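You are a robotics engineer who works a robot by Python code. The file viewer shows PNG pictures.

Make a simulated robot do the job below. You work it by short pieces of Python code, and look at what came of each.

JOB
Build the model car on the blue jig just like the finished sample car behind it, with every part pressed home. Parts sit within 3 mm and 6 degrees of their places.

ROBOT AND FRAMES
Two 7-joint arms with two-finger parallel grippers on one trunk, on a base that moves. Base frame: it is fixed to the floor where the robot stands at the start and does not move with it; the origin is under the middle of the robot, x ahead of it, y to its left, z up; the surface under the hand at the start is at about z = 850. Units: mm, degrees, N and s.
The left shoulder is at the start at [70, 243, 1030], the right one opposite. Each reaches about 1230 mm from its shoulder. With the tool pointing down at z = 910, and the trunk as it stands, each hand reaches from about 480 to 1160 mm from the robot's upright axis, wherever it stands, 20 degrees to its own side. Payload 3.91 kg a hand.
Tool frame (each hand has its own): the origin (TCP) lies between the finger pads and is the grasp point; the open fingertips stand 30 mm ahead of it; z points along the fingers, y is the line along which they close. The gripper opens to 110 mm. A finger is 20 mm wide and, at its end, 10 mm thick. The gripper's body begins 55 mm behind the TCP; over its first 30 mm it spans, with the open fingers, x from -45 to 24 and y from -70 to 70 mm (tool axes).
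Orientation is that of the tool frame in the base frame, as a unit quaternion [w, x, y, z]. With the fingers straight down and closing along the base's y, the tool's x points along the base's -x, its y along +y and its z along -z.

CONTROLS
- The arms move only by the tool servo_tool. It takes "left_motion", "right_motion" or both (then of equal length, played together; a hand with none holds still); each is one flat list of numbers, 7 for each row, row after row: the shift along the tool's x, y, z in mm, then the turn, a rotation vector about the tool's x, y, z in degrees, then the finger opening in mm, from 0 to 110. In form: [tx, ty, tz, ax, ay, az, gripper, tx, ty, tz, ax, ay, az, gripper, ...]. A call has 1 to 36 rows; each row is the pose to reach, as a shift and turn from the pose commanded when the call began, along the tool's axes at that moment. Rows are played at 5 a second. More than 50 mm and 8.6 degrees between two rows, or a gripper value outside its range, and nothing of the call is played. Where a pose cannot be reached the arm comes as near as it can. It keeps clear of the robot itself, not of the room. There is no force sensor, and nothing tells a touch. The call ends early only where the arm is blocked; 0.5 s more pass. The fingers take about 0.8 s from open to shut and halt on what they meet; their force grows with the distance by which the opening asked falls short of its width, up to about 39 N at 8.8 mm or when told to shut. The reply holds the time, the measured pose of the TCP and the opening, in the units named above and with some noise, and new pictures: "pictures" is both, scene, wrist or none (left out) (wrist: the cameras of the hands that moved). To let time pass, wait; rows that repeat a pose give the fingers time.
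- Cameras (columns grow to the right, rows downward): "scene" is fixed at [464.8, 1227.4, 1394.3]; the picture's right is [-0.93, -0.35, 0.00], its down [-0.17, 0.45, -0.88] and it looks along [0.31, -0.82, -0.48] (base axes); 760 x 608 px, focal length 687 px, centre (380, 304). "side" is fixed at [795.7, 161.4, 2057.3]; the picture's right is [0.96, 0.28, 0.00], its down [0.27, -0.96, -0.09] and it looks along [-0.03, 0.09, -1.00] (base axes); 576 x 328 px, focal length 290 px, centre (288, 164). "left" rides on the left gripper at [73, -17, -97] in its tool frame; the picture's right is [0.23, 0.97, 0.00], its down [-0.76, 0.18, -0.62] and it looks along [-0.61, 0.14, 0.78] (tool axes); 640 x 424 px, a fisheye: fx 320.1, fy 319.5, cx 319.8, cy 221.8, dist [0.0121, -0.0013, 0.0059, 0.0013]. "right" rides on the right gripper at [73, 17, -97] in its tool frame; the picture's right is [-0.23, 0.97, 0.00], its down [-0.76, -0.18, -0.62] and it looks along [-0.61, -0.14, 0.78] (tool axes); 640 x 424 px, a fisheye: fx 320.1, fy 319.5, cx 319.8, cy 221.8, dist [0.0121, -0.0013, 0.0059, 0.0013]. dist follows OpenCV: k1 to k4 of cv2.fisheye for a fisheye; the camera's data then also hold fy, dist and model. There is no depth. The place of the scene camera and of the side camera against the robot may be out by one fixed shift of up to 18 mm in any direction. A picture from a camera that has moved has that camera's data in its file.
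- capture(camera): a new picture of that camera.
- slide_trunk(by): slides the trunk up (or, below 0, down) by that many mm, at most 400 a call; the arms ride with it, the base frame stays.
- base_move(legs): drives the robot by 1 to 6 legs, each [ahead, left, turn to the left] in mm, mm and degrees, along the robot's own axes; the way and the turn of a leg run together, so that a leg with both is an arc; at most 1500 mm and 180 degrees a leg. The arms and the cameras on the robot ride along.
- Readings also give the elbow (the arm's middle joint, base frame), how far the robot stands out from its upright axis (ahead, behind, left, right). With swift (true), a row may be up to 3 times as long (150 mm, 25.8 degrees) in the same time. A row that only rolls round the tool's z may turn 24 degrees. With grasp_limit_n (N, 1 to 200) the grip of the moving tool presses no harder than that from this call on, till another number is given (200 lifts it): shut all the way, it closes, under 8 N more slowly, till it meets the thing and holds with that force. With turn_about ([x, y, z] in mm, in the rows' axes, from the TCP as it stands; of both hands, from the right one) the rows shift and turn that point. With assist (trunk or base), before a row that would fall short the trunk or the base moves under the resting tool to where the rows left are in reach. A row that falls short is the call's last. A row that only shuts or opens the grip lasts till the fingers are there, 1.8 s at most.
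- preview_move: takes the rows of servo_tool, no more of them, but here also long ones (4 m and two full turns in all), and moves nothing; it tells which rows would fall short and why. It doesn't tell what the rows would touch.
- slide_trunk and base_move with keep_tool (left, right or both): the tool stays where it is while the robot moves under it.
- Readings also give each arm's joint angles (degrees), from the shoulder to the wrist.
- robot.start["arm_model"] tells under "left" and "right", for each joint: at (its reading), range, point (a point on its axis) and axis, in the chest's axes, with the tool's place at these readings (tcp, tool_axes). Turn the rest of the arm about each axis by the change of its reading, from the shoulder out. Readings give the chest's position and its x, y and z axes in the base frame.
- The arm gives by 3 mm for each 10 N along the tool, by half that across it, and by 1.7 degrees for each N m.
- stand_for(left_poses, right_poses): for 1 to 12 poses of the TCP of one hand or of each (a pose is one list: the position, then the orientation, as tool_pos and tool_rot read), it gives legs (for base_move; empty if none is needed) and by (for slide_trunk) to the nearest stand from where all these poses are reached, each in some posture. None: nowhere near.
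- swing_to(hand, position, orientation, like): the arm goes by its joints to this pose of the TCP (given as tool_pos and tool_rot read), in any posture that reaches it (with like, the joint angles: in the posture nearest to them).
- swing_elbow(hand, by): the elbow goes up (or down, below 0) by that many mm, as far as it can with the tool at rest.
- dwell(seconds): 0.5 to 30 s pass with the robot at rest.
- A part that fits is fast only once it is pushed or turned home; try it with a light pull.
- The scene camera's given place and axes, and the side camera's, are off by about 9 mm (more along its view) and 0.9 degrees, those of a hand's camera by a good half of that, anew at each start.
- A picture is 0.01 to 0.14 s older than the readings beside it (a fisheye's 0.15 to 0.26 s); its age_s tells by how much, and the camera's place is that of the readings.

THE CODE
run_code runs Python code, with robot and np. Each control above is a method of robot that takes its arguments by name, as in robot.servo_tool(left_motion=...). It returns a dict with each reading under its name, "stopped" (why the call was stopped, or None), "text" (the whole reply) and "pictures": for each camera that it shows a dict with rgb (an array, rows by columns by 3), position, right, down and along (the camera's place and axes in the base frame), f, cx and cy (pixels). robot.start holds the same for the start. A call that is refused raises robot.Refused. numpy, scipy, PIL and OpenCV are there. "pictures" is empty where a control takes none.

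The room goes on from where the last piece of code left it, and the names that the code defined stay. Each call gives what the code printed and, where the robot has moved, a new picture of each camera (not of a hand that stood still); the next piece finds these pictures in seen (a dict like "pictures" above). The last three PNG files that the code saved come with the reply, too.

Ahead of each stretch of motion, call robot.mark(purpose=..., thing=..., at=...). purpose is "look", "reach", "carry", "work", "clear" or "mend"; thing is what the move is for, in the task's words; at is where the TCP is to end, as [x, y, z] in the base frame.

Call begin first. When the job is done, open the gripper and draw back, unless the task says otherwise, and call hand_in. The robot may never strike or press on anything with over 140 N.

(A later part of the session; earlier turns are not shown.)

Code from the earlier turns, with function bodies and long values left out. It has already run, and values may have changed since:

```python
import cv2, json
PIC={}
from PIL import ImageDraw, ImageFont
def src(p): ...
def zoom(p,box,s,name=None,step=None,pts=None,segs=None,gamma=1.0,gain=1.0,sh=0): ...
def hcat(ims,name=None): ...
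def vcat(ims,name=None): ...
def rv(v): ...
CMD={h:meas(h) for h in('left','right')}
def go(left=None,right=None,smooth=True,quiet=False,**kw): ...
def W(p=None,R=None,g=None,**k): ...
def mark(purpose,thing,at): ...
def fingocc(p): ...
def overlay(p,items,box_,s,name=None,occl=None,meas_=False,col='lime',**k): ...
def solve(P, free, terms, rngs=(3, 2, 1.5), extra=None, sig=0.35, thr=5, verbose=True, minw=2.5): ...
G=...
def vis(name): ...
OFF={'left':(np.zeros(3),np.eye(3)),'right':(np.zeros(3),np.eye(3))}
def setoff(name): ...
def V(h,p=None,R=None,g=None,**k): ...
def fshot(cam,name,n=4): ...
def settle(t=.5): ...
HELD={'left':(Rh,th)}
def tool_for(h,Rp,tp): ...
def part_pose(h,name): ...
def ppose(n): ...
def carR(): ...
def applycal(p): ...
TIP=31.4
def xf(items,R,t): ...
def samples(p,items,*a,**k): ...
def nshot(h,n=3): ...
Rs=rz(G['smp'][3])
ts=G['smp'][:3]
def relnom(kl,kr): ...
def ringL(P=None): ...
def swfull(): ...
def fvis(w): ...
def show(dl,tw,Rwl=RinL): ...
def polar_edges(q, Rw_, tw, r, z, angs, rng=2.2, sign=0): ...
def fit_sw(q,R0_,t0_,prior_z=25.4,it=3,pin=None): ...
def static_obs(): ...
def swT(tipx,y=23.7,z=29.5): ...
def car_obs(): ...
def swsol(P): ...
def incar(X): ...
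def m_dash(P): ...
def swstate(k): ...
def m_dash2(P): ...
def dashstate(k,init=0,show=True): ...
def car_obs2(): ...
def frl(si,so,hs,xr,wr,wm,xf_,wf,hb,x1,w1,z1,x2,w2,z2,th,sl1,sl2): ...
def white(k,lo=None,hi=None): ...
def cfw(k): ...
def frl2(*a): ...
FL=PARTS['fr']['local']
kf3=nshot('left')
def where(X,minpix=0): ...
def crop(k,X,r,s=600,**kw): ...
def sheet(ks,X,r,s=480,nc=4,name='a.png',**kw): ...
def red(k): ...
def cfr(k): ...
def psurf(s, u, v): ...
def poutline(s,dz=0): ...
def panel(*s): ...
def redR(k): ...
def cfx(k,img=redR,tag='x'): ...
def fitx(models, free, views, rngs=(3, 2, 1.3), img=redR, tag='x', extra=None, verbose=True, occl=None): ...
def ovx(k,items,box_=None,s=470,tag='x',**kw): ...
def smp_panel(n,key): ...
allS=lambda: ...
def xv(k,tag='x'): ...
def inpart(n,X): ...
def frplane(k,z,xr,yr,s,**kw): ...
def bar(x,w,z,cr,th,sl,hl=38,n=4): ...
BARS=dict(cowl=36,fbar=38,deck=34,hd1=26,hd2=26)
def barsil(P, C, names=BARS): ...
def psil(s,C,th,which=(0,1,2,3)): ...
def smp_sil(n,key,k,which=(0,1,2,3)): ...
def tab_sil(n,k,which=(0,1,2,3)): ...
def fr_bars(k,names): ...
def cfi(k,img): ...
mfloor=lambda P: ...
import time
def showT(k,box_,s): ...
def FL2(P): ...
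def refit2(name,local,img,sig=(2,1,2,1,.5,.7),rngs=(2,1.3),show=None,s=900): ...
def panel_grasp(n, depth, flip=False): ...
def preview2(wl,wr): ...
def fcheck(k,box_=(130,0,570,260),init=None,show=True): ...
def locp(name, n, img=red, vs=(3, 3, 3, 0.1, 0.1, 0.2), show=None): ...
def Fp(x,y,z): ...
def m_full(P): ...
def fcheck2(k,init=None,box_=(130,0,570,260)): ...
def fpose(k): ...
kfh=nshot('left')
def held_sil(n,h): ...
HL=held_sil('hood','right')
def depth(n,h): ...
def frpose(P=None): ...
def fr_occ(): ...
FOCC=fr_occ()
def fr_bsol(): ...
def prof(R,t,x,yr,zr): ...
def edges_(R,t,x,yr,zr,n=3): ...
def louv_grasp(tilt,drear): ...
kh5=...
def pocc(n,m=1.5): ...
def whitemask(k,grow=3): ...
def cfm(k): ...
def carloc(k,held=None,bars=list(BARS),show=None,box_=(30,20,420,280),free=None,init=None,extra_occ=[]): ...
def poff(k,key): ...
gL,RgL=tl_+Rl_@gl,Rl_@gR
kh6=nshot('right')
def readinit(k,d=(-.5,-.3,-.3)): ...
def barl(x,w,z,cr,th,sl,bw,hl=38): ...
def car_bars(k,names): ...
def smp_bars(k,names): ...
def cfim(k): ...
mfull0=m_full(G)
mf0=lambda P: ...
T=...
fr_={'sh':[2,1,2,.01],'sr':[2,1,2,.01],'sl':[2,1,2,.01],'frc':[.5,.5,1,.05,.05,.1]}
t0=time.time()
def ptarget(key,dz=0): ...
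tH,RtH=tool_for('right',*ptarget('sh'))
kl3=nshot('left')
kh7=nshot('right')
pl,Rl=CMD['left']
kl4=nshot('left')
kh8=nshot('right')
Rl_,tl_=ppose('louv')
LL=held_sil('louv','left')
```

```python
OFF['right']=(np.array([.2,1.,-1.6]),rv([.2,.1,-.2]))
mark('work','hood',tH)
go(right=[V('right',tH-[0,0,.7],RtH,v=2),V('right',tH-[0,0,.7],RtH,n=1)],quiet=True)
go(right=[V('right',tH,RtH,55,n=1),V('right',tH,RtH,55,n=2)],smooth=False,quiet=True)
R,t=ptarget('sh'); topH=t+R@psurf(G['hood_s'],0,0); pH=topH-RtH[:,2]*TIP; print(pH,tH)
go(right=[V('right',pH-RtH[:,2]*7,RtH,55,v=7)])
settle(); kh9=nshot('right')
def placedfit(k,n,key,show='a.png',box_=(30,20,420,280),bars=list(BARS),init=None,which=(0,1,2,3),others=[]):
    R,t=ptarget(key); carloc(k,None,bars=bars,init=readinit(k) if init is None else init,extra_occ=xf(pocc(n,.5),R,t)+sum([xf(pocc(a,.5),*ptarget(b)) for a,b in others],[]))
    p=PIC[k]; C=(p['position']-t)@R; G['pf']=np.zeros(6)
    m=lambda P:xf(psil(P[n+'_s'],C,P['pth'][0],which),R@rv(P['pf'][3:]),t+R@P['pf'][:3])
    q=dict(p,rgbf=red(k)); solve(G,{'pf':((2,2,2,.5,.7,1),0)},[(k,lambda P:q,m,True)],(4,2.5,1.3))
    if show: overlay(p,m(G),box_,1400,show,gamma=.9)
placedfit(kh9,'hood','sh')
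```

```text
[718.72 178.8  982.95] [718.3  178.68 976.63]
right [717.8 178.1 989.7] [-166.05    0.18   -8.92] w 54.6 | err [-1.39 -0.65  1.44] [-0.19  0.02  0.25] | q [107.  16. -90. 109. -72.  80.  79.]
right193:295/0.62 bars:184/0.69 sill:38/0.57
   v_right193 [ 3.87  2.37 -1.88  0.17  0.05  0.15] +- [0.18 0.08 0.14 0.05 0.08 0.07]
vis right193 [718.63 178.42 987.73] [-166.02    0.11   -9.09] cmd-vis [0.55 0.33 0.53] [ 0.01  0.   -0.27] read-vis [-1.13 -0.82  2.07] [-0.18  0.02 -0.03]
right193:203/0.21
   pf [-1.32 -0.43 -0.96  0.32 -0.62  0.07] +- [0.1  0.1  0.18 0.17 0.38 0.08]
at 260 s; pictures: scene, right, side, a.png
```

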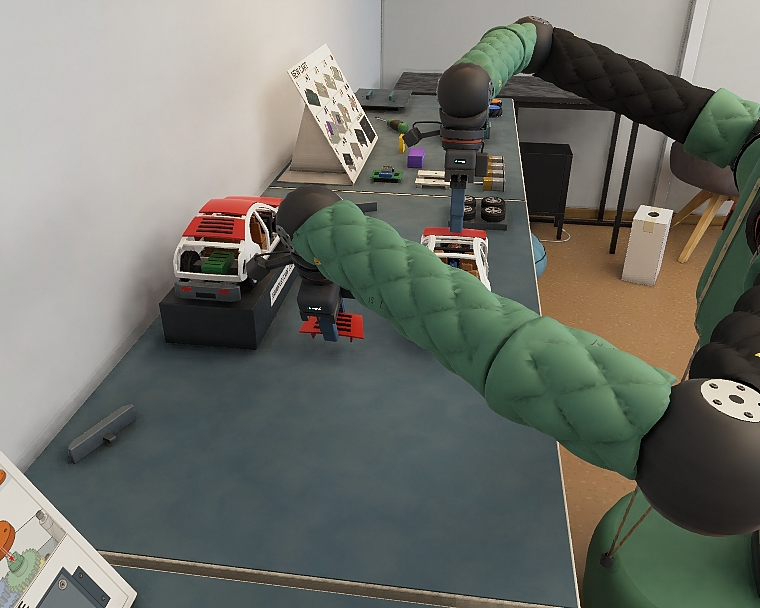

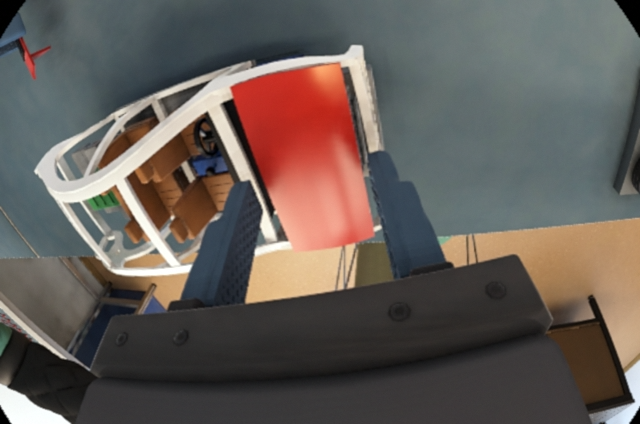

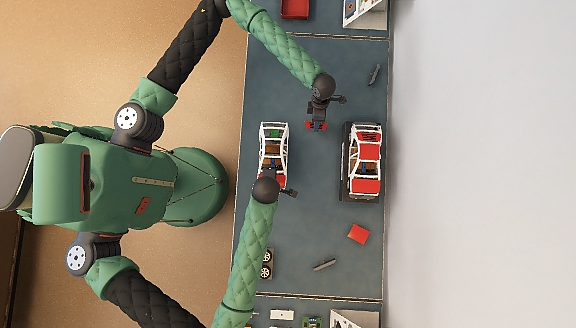

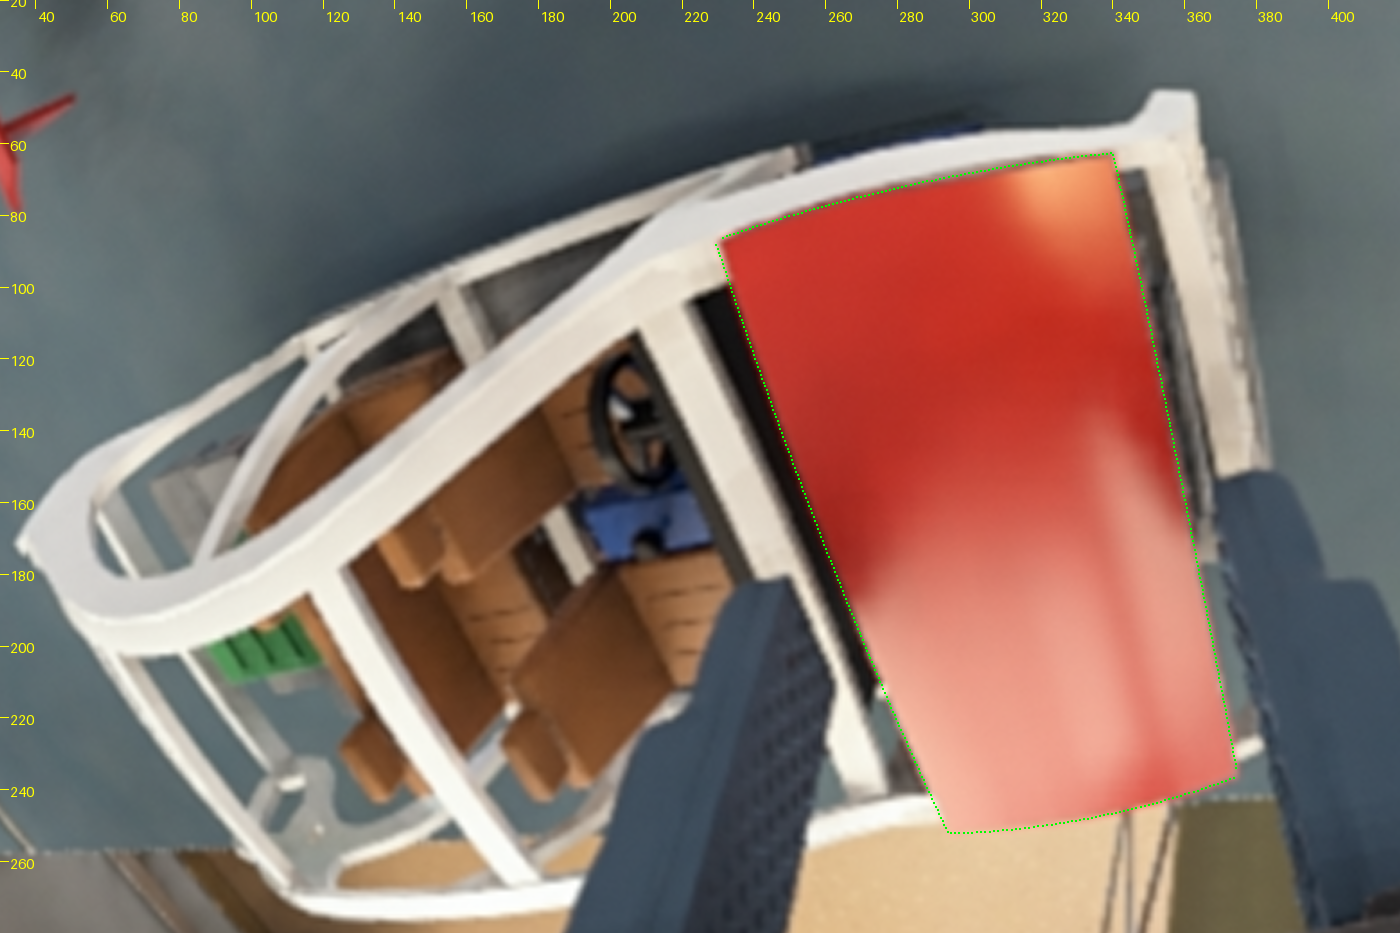

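```python
OFF['right']=(np.array([.2,.8,-1.6]),rv([.2,.1,-.2]))
go(right=[V('right',pH-RtH[:,2]*5,RtH,0,n=1),V('right',pH-RtH[:,2]*5,RtH,0,n=2)],smooth=False,quiet=True,grasp_limit_n=20)
go(right=[V('right',pH,RtH,0,v=3),V('right',pH-[0,0,9],RtH,0,v=3)])
settle(); kh10=nshot('right')
def carloc(k,held=None,bars=list(BARS),show=None,box_=(30,20,420,280),free=None,init=None,extra_occ=[],d=None,sg=.7):
    p=PIC[k]; h=p['cam']; R,t=frpose(); v0=readinit(k,d if d is not None else dict(right=(-1.,-.2,-.3),left=(0,-.3,.2))[h]); G['v_'+k]=v0.copy() if init is None else np.array(init,float); applycal(p)
    def ocs(): return fingocc(p)+(xf(pocc(held,.7),*part_pose(h,k)) if held else [])+extra_occ
    C=(p['position']-t)@R; f0=m_full(G); b0=xf(barsil(G,C,bars),R,t); s0=xf([FL(G)[1 if C[1]>0 else 0]],R,t)
    mb=lambda P:b0; ms=lambda P:s0; mf=lambda P:f0
    oc=ocs(); fr={'v_'+k:((sg,sg,sg,.08,.08,.12),v0)}
    solve(G,fr,[(k,cfm(k),mf,oc),('bars',cfw(k),mb,oc),('sill',cfw(k),ms,oc+xf(FOCC,R,t))],(3,2,1.3)); applycal(p); setoff(k)
    if show:
        im=overlay(dict(p,imask=whitemask(k)),f0,box_,1600,None,occl=ocs(),gamma=.8); dr=ImageDraw.Draw(im); s=1600/max(box_[2]-box_[0],box_[3]-box_[1])
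        for u,v in samples(p,b0+s0,ocs(),sp=1,all_=True)[4]: X=(u-box_[0])*s;Y=(v-box_[1])*s; dr.rectangle([X-.5,Y-.5,X+.5,Y+.5],fill='magenta')
        im.save(show)
def placedfit(k,n,key,show='a.png',box_=(30,20,420,280),bars=list(BARS),which=(0,1,2,3),others=[],show2=None):
    R,t=ptarget(key); carloc(k,None,bars=bars,extra_occ=xf(pocc(n,.5),R,t)+sum([xf(pocc(a,.5),*ptarget(b)) for a,b in others],[]),show=show2,box_=box_)
    p=PIC[k]; C=(p['position']-t)@R; G['pf']=np.zeros(6)
    m=lambda P:xf(psil(P[n+'_s'],C,P['pth'][0],which),R@rv(P['pf'][3:]),t+R@P['pf'][:3])
    q=dict(p,rgbf=red(k)); solve(G,{'pf':((2,2,2,.5,.7,1),0)},[(k,lambda P:q,m,True)],(4,2.5,1.3))
    if show: overlay(p,m(G),box_,1400,show,gamma=.9)
placedfit(kh9,'hood','sh',show=None,show2='b.png'); placedfit(kh10,'hood','sh')
```

```text
right [720.2 175.1 982.3] [-166.3    -0.13   -8.76] w 0.0 | err [ 1.28 -4.5   9.95] [-0.26 -0.31 -0.01] | q [107.  16. -91. 109. -72.  80.  79.]
right193:346/0.71 bars:189/0.40 sill:41/0.51
   v_right193 [ 4.7   1.18 -0.61  0.08  0.01  0.19] +- [0.17 0.08 0.13 0.04 0.07 0.06]
vis right193 [719.47 177.22 989.  ] [-165.98    0.1    -8.99] cmd-vis [-0.28  1.53 -0.74] [ 0.1   0.04 -0.32] read-vis [-1.97  0.38  0.8 ] [-0.09  0.06 -0.07]
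right193:203/0.20
   pf [ 0.1   0.09  0.27  0.3  -0.66  0.12] +- [0.09 0.1  0.18 0.17 0.39 0.08]
right194:350/0.81 bars:261/0.91 sill:32/0.62
   v_right194 [4.98 0.3  0.36 0.15 0.02 0.35] +- [0.16 0.09 0.12 0.05 0.07 0.06]
vis right194 [720.56 174.97 982.32] [-166.08   -0.08   -8.82] cmd-vis [-1.64  4.63 -9.98] [ 0.22  0.25 -0.21] read-vis [-0.46  0.23 -0.02] [-0.15 -0.08 -0.22]
right194:156/0.26
   pf [-1.18  0.35 -0.65  0.05 -0.08  0.27] +- [0.14 0.13 0.25 0.31 0.53 0.11]
at 263 s; pictures: scene, right, side, b.png, a.png
```

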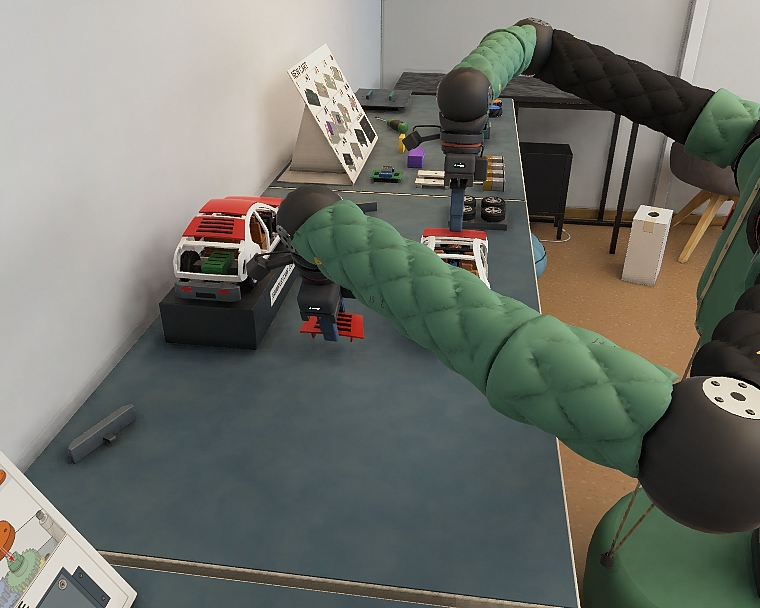

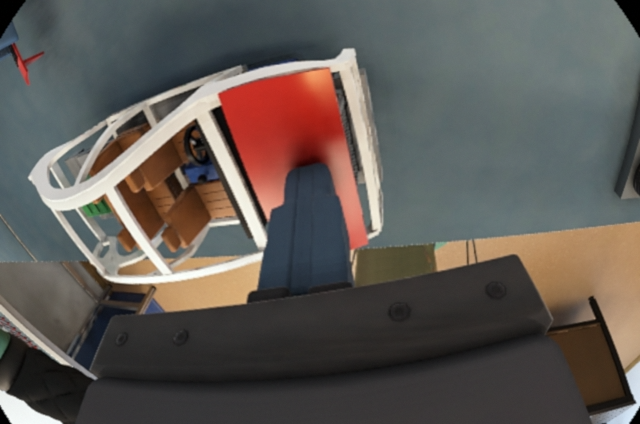

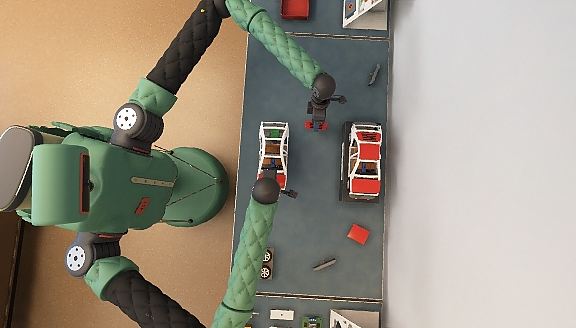

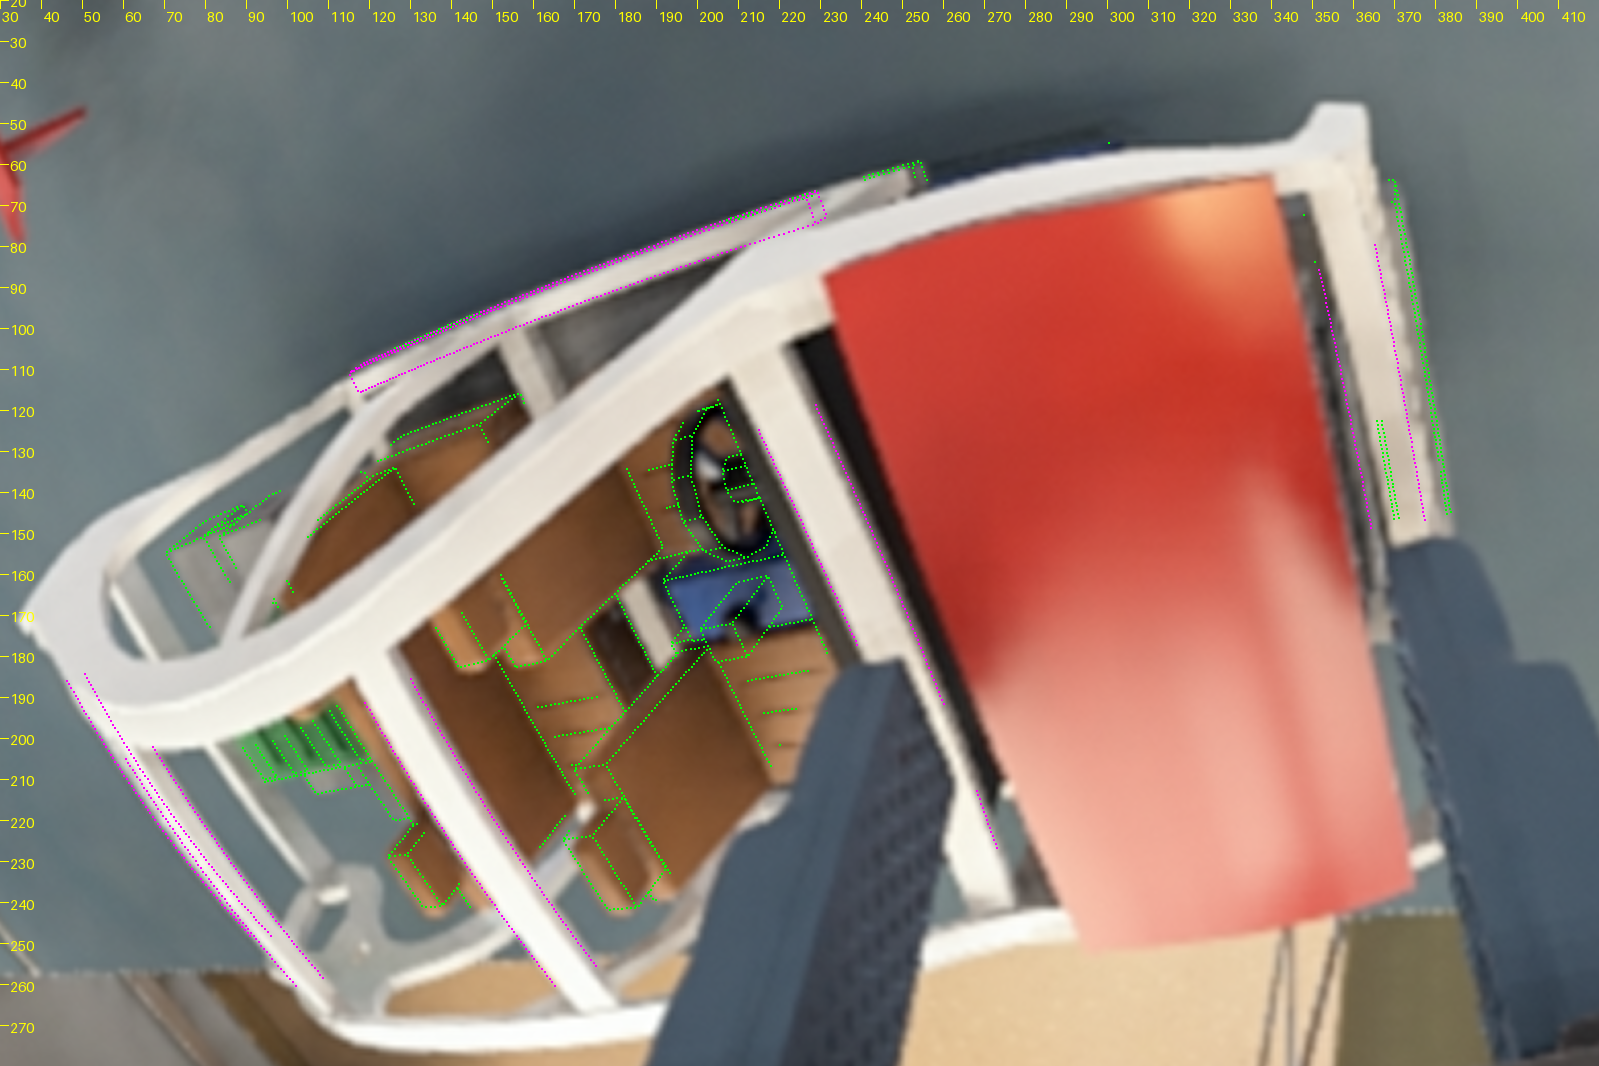

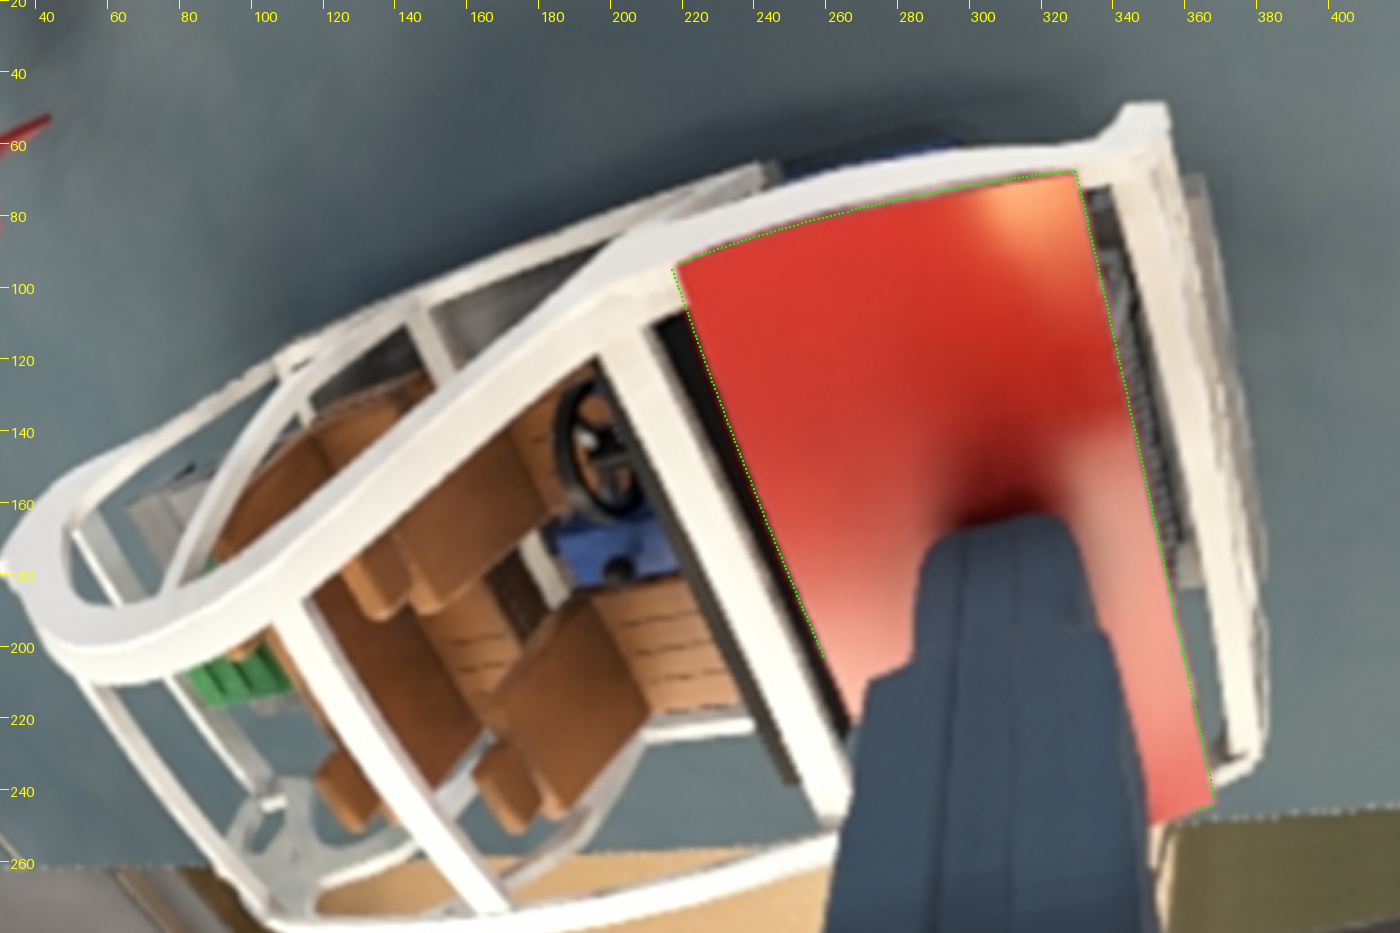

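```python
go(right=[V('right',pH+[0,0,2],RtH,0,v=6),V('right',pH-RtH[:,2]*5,RtH,56,n=1),V('right',pH-RtH[:,2]*5,RtH,56,n=2.5)],smooth=False,quiet=True)
settle(); kh11=nshot('right'); placedfit(kh11,'hood','sh')
```

```text
right195:322/1.12 bars:233/0.68 sill:40/1.15
   v_right195 [ 4.21 -0.38  1.22  0.05  0.03  0.16] +- [0.17 0.08 0.14 0.05 0.07 0.06]
vis right195 [717.48 181.07 983.41] [-166.34    0.17   -9.  ] cmd-vis [-0.21  1.61 -5.5 ] [0.13 0.12 0.03] read-vis [-0.58 -0.17 -1.81] [ 0.03  0.03 -0.05]
right195:181/0.20
   pf [ 0.49  0.16  0.51  0.25 -0.77 -0.19] +- [0.09 0.09 0.17 0.15 0.37 0.09]
at 265 s; pictures: scene, right, side, a.png
```

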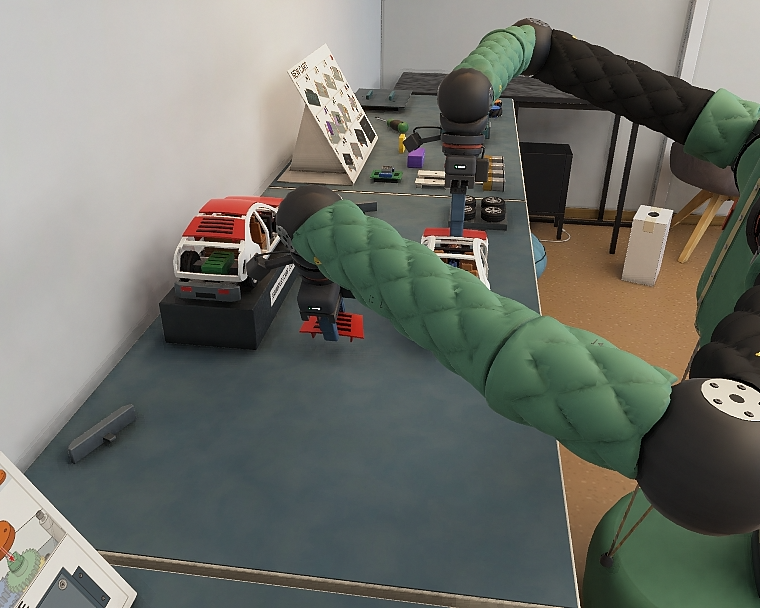

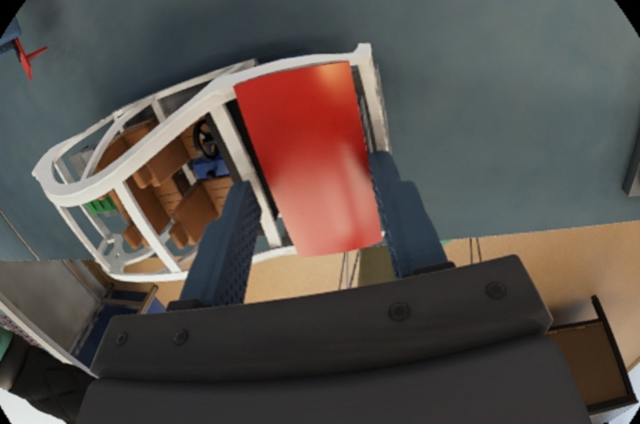

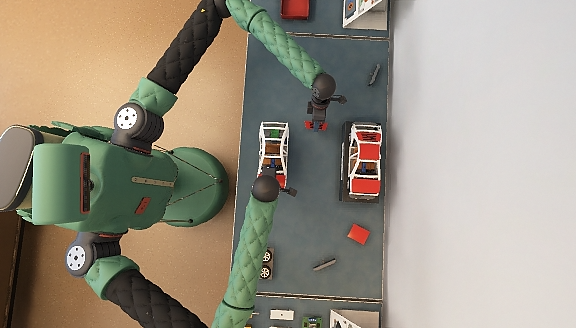

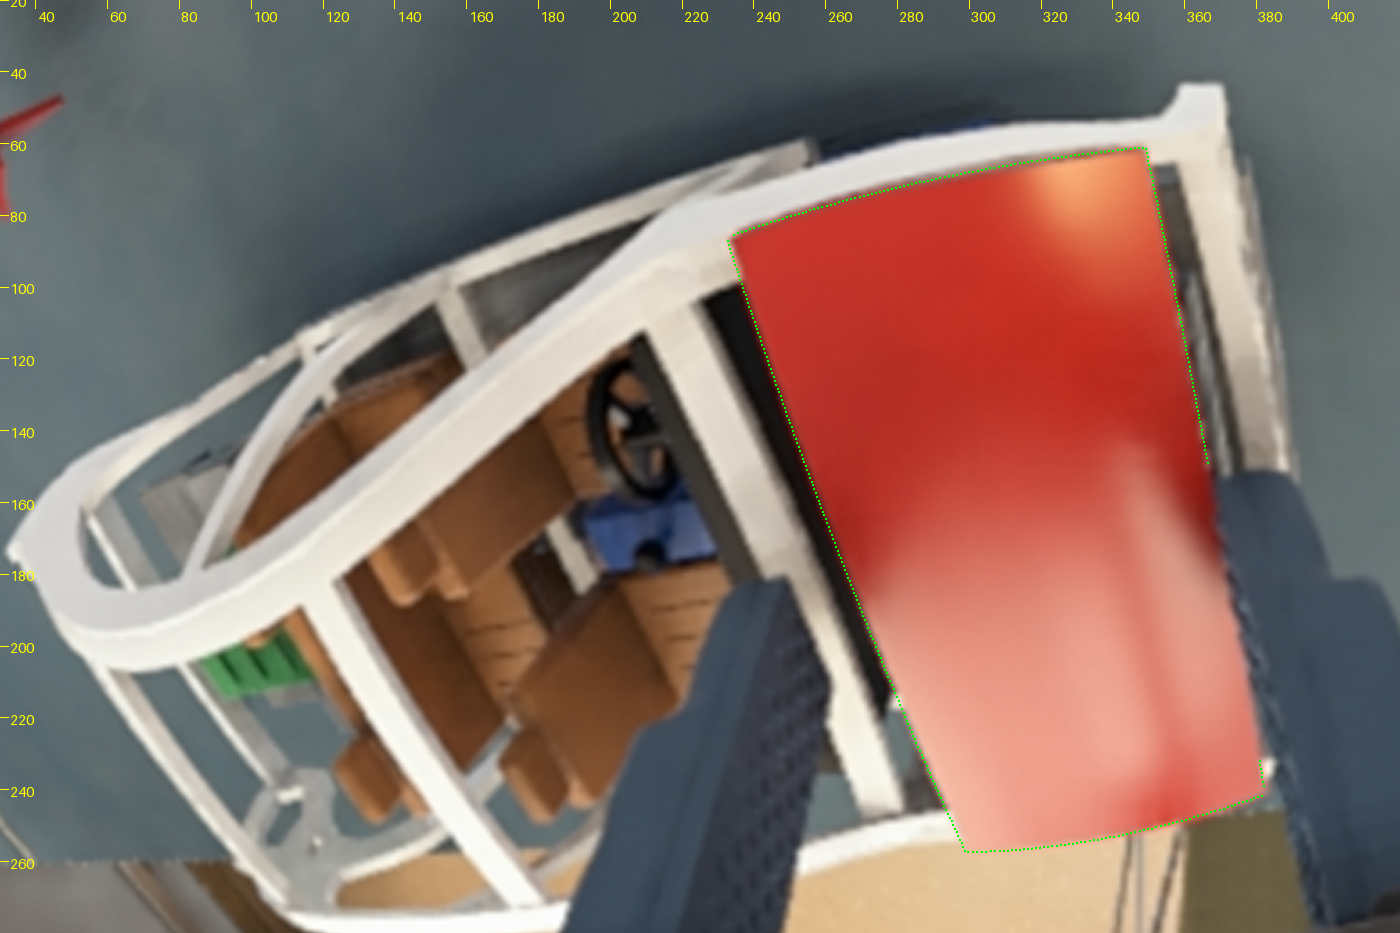

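```python
OFF0={'right':(np.array([.2,1.2,-1.6]),rv([.15,.1,-.15])),'left':(np.array([-.5,-.5,-2.2]),np.eye(3))}
OFF['right']=OFF0['right']
pc,Rc_=CMD['right']
go(right=[W(pc+[0,0,7],Rc_,57,v=5),V('right',tH-RtH[:,2]*8,RtH,57,v=3),V('right',tH+[0,0,1.0],RtH,57,v=4)])
settle(); kh12=nshot('right'); placedfit(kh12,'hood','sh'); t,R=vis(kh12); print('hand off',RtH.T@(t-tH)); OFF['right']=OFF0['right']
```

```text
right [717.9 179.6 977.4] [-166.49    0.42   -9.17] w 56.9 | err [-0.6  -0.28  1.37] [ 0.06  0.31 -0.24] | q [106.  16. -91. 109. -72.  79.  79.]
right196:262/1.04 bars:190/0.33 sill:41/1.01
   v_right196 [ 4.5   0.    0.94  0.03 -0.03  0.2 ] +- [0.18 0.09 0.14 0.05 0.07 0.07]
vis right196 [719.71 178.83 979.22] [-166.26    0.43   -9.13] cmd-vis [-1.21  1.04 -3.2 ] [-0.01 -0.31  0.01] read-vis [-1.71  0.47 -1.62] [ 0.05 -0.   -0.23]
right196:212/0.26
   pf [ 0.16  0.37  0.47  0.16 -0.78  0.07] +- [0.09 0.1  0.17 0.15 0.38 0.08]
hand off [ 1.41 -0.21 -2.6 ]
at 267 s; pictures: scene, right, side, a.png
```

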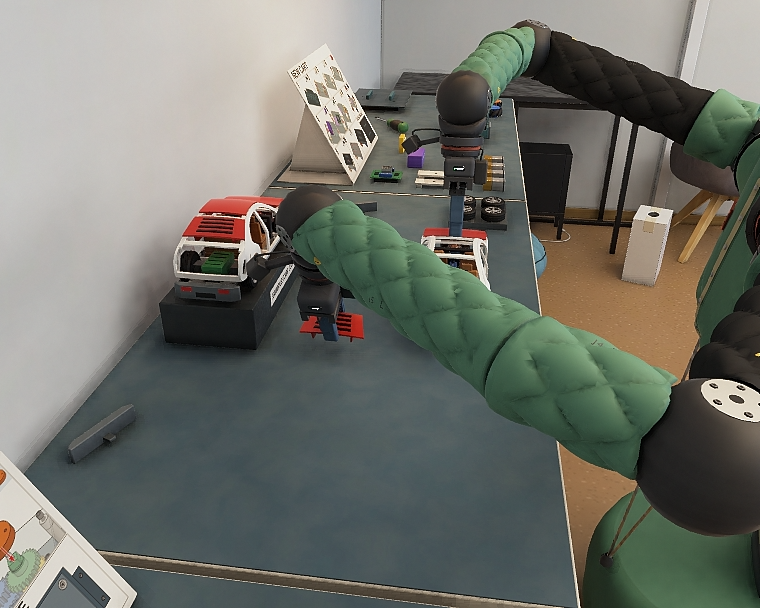

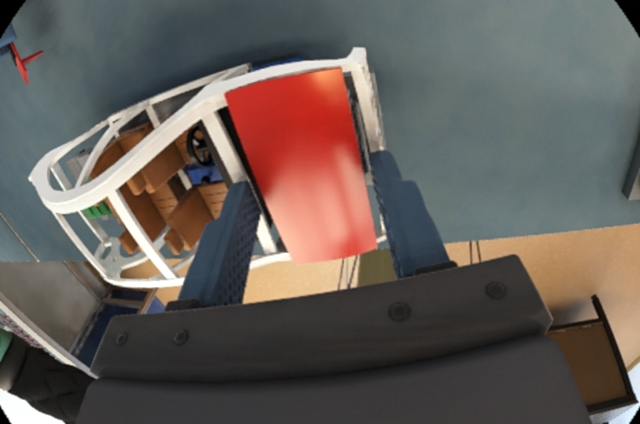

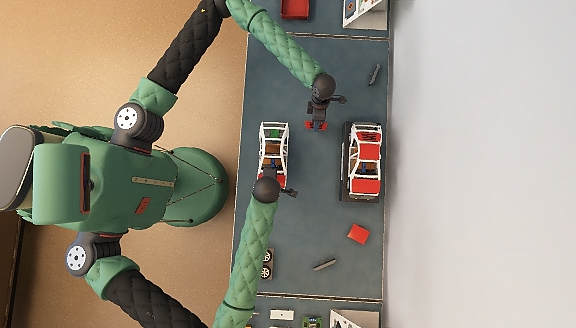

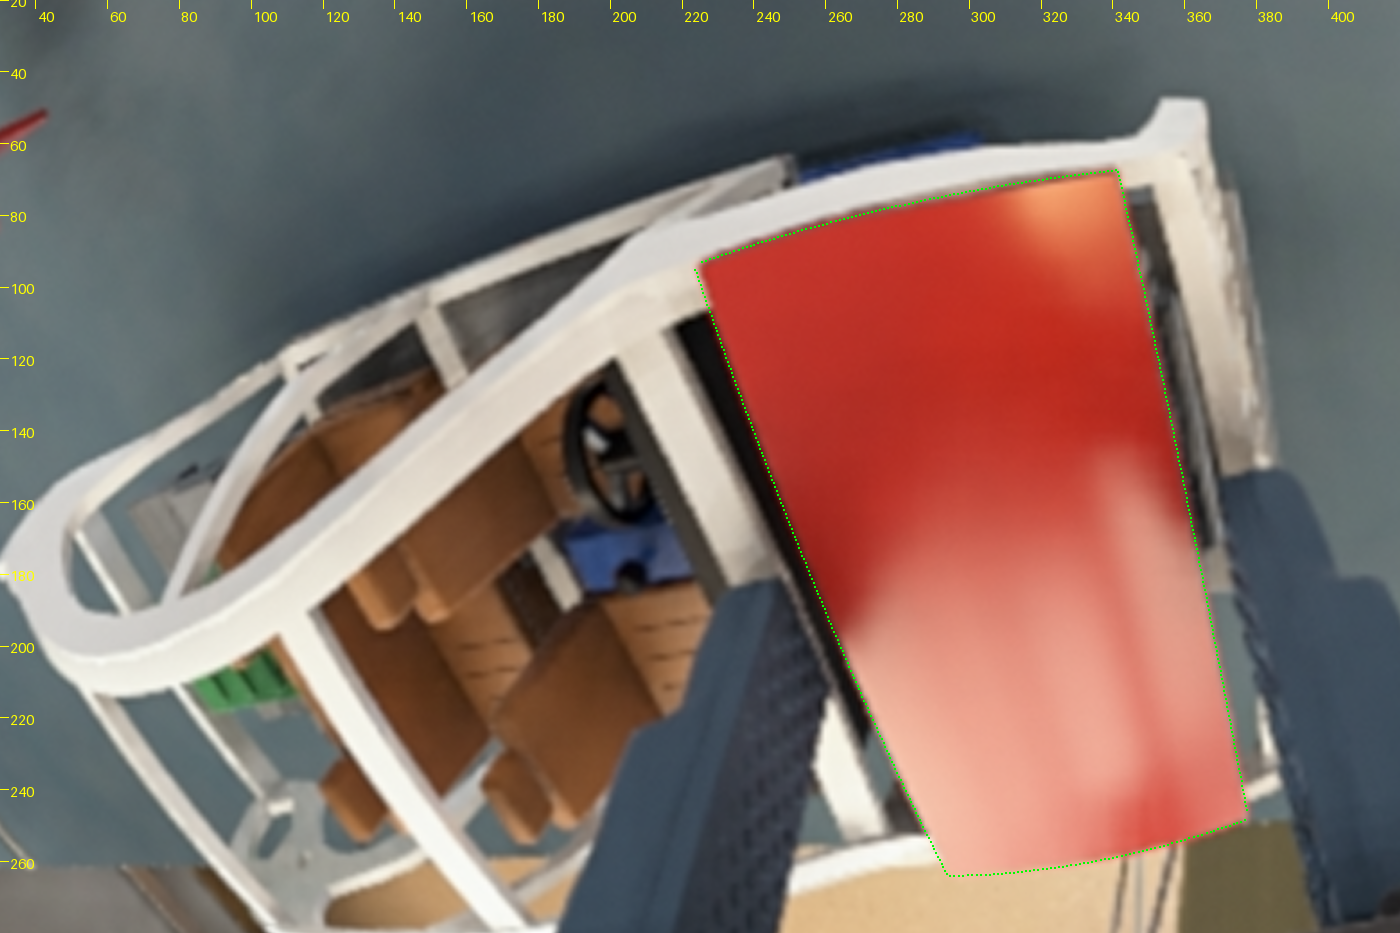

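```python
def sepfit(k,occ_,bars=list(BARS)):
    p=PIC[k]; h=p['cam']; v0=readinit(k,dict(right=(-1.,-.2,-.3),left=(0,-.3,.2))[h]); R,t=frpose(); res=[]
    for which in('chassis','frame'):
        G['v_'+k]=v0.copy(); applycal(p); oc=fingocc(p)+occ_; C=(p['position']-t)@R
        f0=m_full(G); b0=xf(barsil(G,C,bars),R,t); s0=xf([FL(G)[1 if C[1]>0 else 0]],R,t)
        T_=[(k,cfm(k),lambda P:f0,oc)] if which=='chassis' else [('bars',cfw(k),lambda P:b0,oc),('sill',cfw(k),lambda P:s0,oc+xf(FOCC,R,t))]
        solve(G,{'v_'+k:((1,1,1,.1,.1,.12),v0)},T_,(4,2.5,1.3),verbose=False); print(k,which,'object moved by (car axes)',-(G['v_'+k]-v0)[:3]@carR(),-(G['v_'+k]-v0)[3:]@carR())
ho=xf(pocc('hood',.5),*ptarget('sh'))
for k in(kh7,kh9,kh10,kh11,kh12): sepfit(k,ho)
fshot('scene','scene13',6)
hcat([zoom(PIC['scene12'],(405,215,505,300),9,gamma=1),zoom(PIC['scene13'],(405,215,505,300),9,gamma=1)],'a.png')
```

```text
right190 chassis object moved by (car axes) [ 0.59 -0.69  0.93] [ 0.   -0.15 -0.03]
right190 frame object moved by (car axes) [ 1.46 -0.57  0.16] [-0.01  0.09  0.03]
right193 chassis object moved by (car axes) [-0.39 -0.72  1.66] [ 0.01 -0.1  -0.06]
right193 frame object moved by (car axes) [ 0.69 -0.4   2.41] [ 0.03 -0.23  0.03]
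right194 chassis object moved by (car axes) [-0.18  0.95  0.94] [ 0.04 -0.1  -0.14]
right194 frame object moved by (car axes) [0.45 1.22 0.82] [-0.   -0.28  0.02]
right195 chassis object moved by (car axes) [-0.09  0.45  0.04] [ 0.05 -0.15 -0.1 ]
right195 frame object moved by (car axes) [ 0.27  0.94 -1.54] [-0.03 -0.06 -0.05]
right196 chassis object moved by (car axes) [-0.78 -0.21  0.67] [ 0.01 -0.17 -0.09]
right196 frame object moved by (car axes) [ 0.68  0.11 -0.07] [ 0.01 -0.2   0.  ]
at 267 s; pictures: a.png
```

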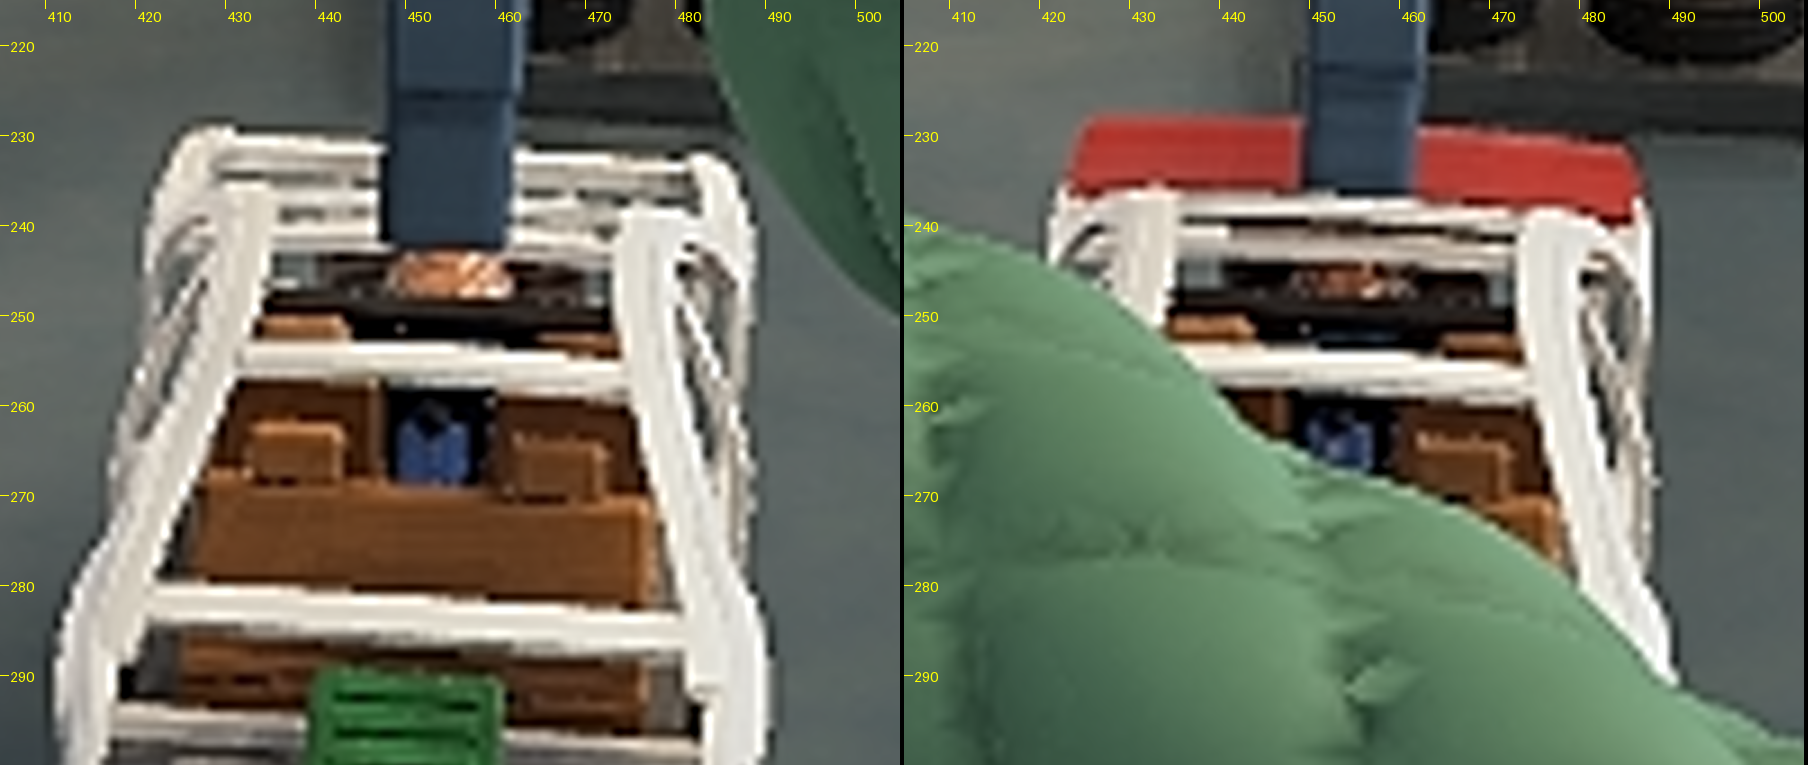

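```python
OFF['right']=OFF0['right']
go(right=[V('right',tH-[0,0,.3],RtH,0,n=1),V('right',tH-[0,0,.3],RtH,0,n=3)],smooth=False,grasp_limit_n=25)
ka=nshot('right')
go(right=[V('right',tH+[0,0,3.2],RtH,0,v=2)])
settle(); kb=nshot('right')
def flow(ka,kb,boxes):
    a=src(PIC[ka]).mean(2).astype(np.float32); b=src(PIC[kb]).mean(2).astype(np.float32)
    for x0,y0,x1,y1 in boxes:
        Wm=np.eye(2,3,dtype=np.float32); cc,Wm=cv2.findTransformECC(a[y0:y1,x0:x1],b[y0:y1,x0:x1],Wm,cv2.MOTION_TRANSLATION,(3,100,1e-5),None,3); print((x0,y0),Wm[:,2],round(cc,3))
flow(ka,kb,[(60,150,160,260),(330,35,380,70),(270,235,385,275)])
hcat([zoom(PIC[k],(180,30,400,280),4) for k in(ka,kb)],'a.png')
```

```text
right [717.9 177.4 977. ] [-166.06    0.04   -9.13] w 48.7 | err [-0.6  -2.48  2.27] [ 0.1  -0.07  0.19] | q [106.  16. -91. 109. -73.  79.  79.]
right [718.1 178.7 979.5] [-166.06    0.05   -9.02] w 48.7 | err [-0.4  -1.18  1.27] [-0.01 -0.08  0.19] | q [106.  16. -91. 109. -73.  79.  79.]
(60, 150) [ 0.11 -0.14] 0.989
(330, 35) [-0.03 -0.02] 1.0
(270, 235) [-0.07 -0.04] 0.997
at 269 s; pictures: scene, right, side, a.png
```

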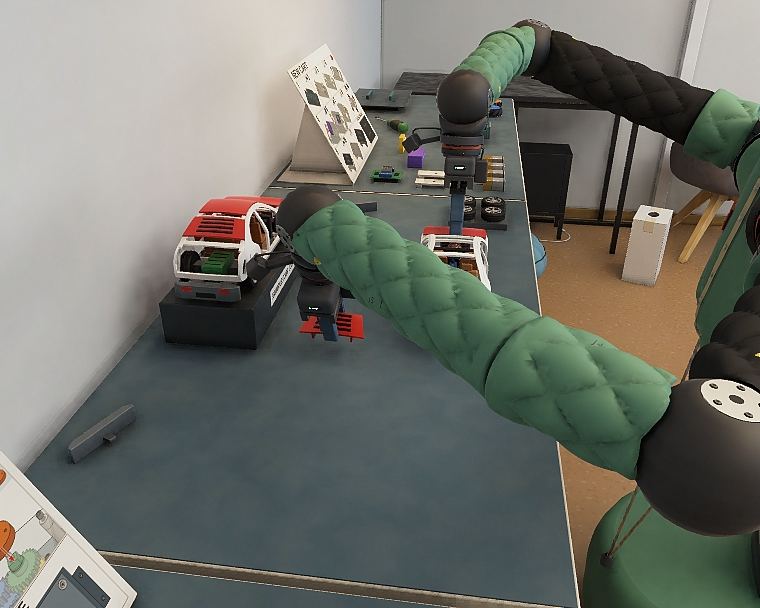

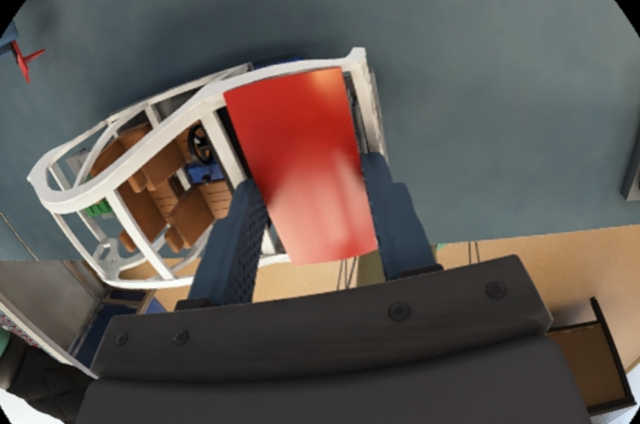

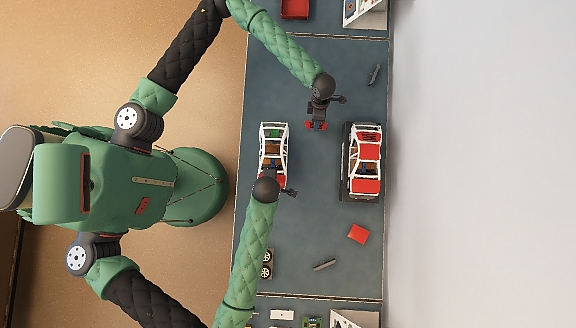

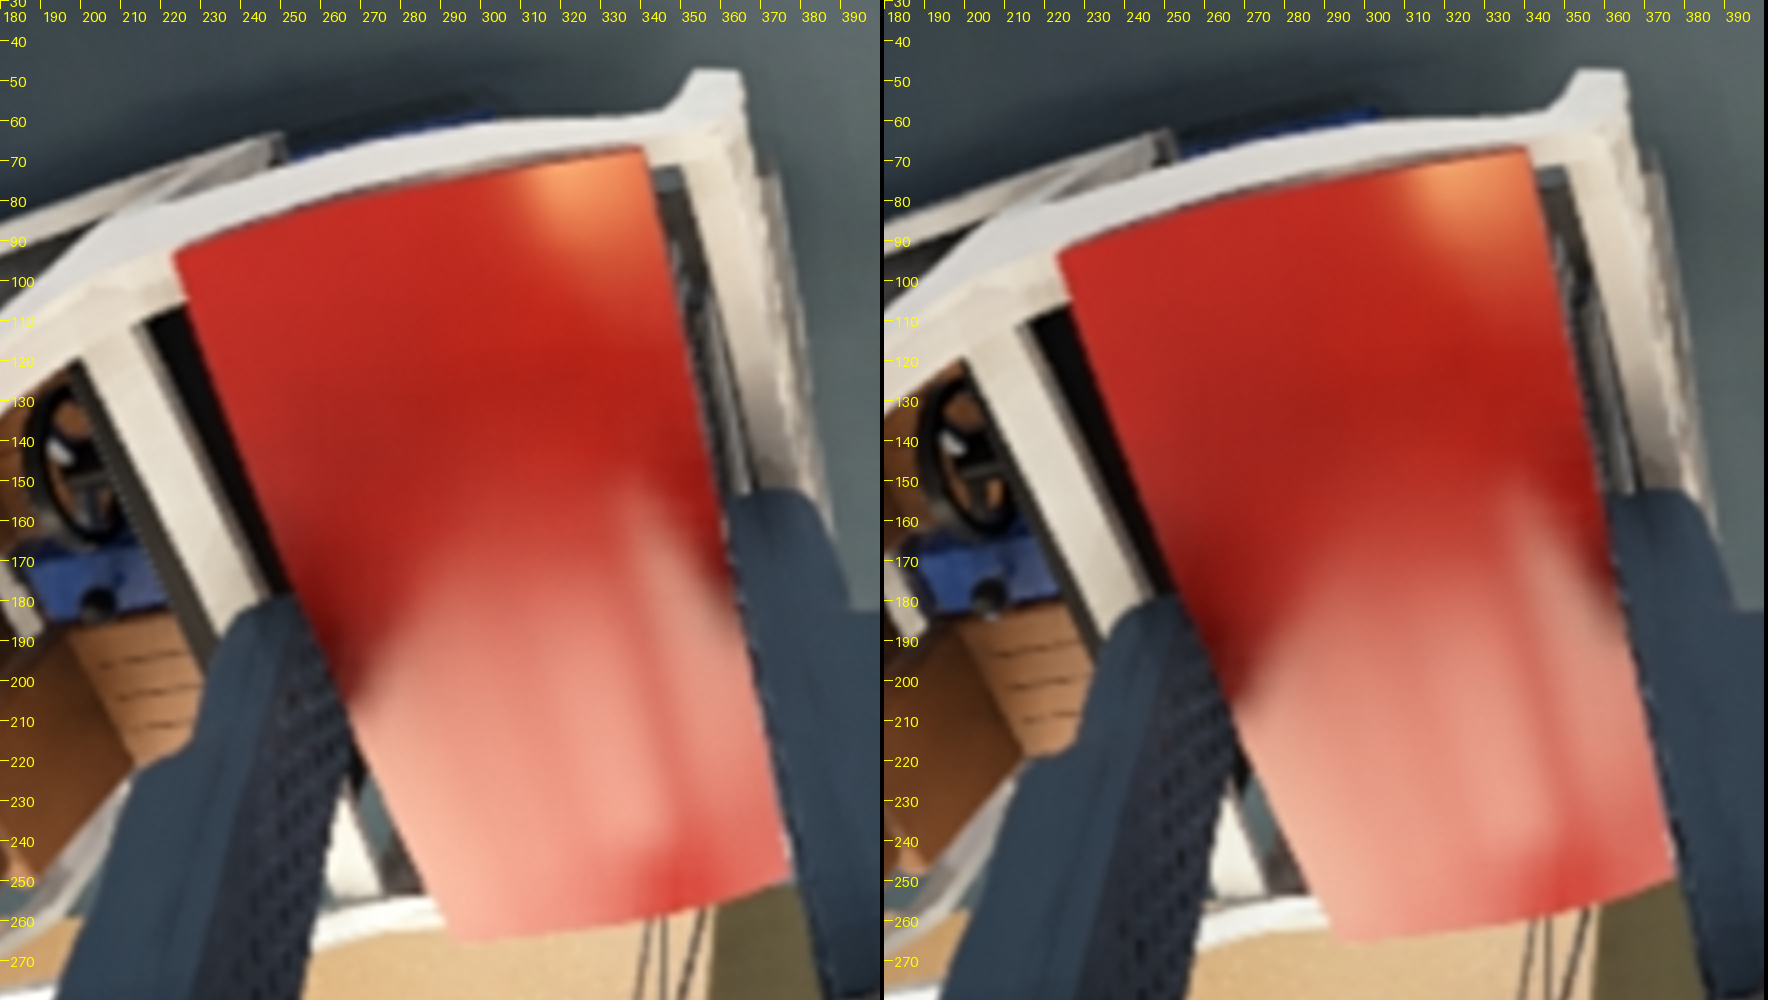

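```python
flow(ka,kb,[(560,100,640,260),(430,220,560,270),(0,230,100,300),(5,20,60,90)])
fshot('scene','scene14',6)
flow('scene13','scene14',[(460,222,492,245),(440,200,470,236),(465,240,492,275)])
kc=nshot('right'); flow(kb,kc,[(60,150,160,260),(560,100,640,260)]); print(PIC[ka]['tp'],PIC[kb]['tp'],PIC[kc]['tp'],PIC[kh12]['tp'])
flow(kh12,kb,[(60,150,160,260),(560,100,640,260),(330,35,380,70)]); flow(kh7,kb,[(60,150,160,260),(560,100,640,260),(330,35,380,70)]); flow(kh8,kb,[(60,150,160,260),(560,100,640,260),(330,35,380,70)])
```

```text
(560, 100) [-1.63 -2.11] 0.997
(430, 220) [-0.2 -0.4] 0.955
(0, 230) [ 0.03 -0.07] 0.99
(5, 20) [ 1.89 -0.91] 0.979
(460, 222) [-0.   -1.79] 0.976
(440, 200) [ 0.41 -0.89] 0.888
(465, 240) [ 0.17 -1.69] 0.965
(60, 150) [0. 0.] 1.0
(560, 100) [-0.   -0.01] 1.0
[717.9 177.4 977. ] [718.1 178.7 979.4] [718.1 178.7 979.4] [718.  179.3 977.6]
(60, 150) [-1.93  0.07] 0.985
(560, 100) [-1.87  0.71] 0.998
(330, 35) [-0.42 -0.39] 0.986
(60, 150) [ 3.19 -1.95] 0.989
(560, 100) [-0.15 -1.83] 0.994
(330, 35) [0.98 0.31] 0.987
(60, 150) [ 3.12 -2.41] 0.975
(560, 100) [ 0.69 -0.54] 0.998
(330, 35) [1.21 0.34] 0.985
at 269 s; pictures: none, as the robot has not moved
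```

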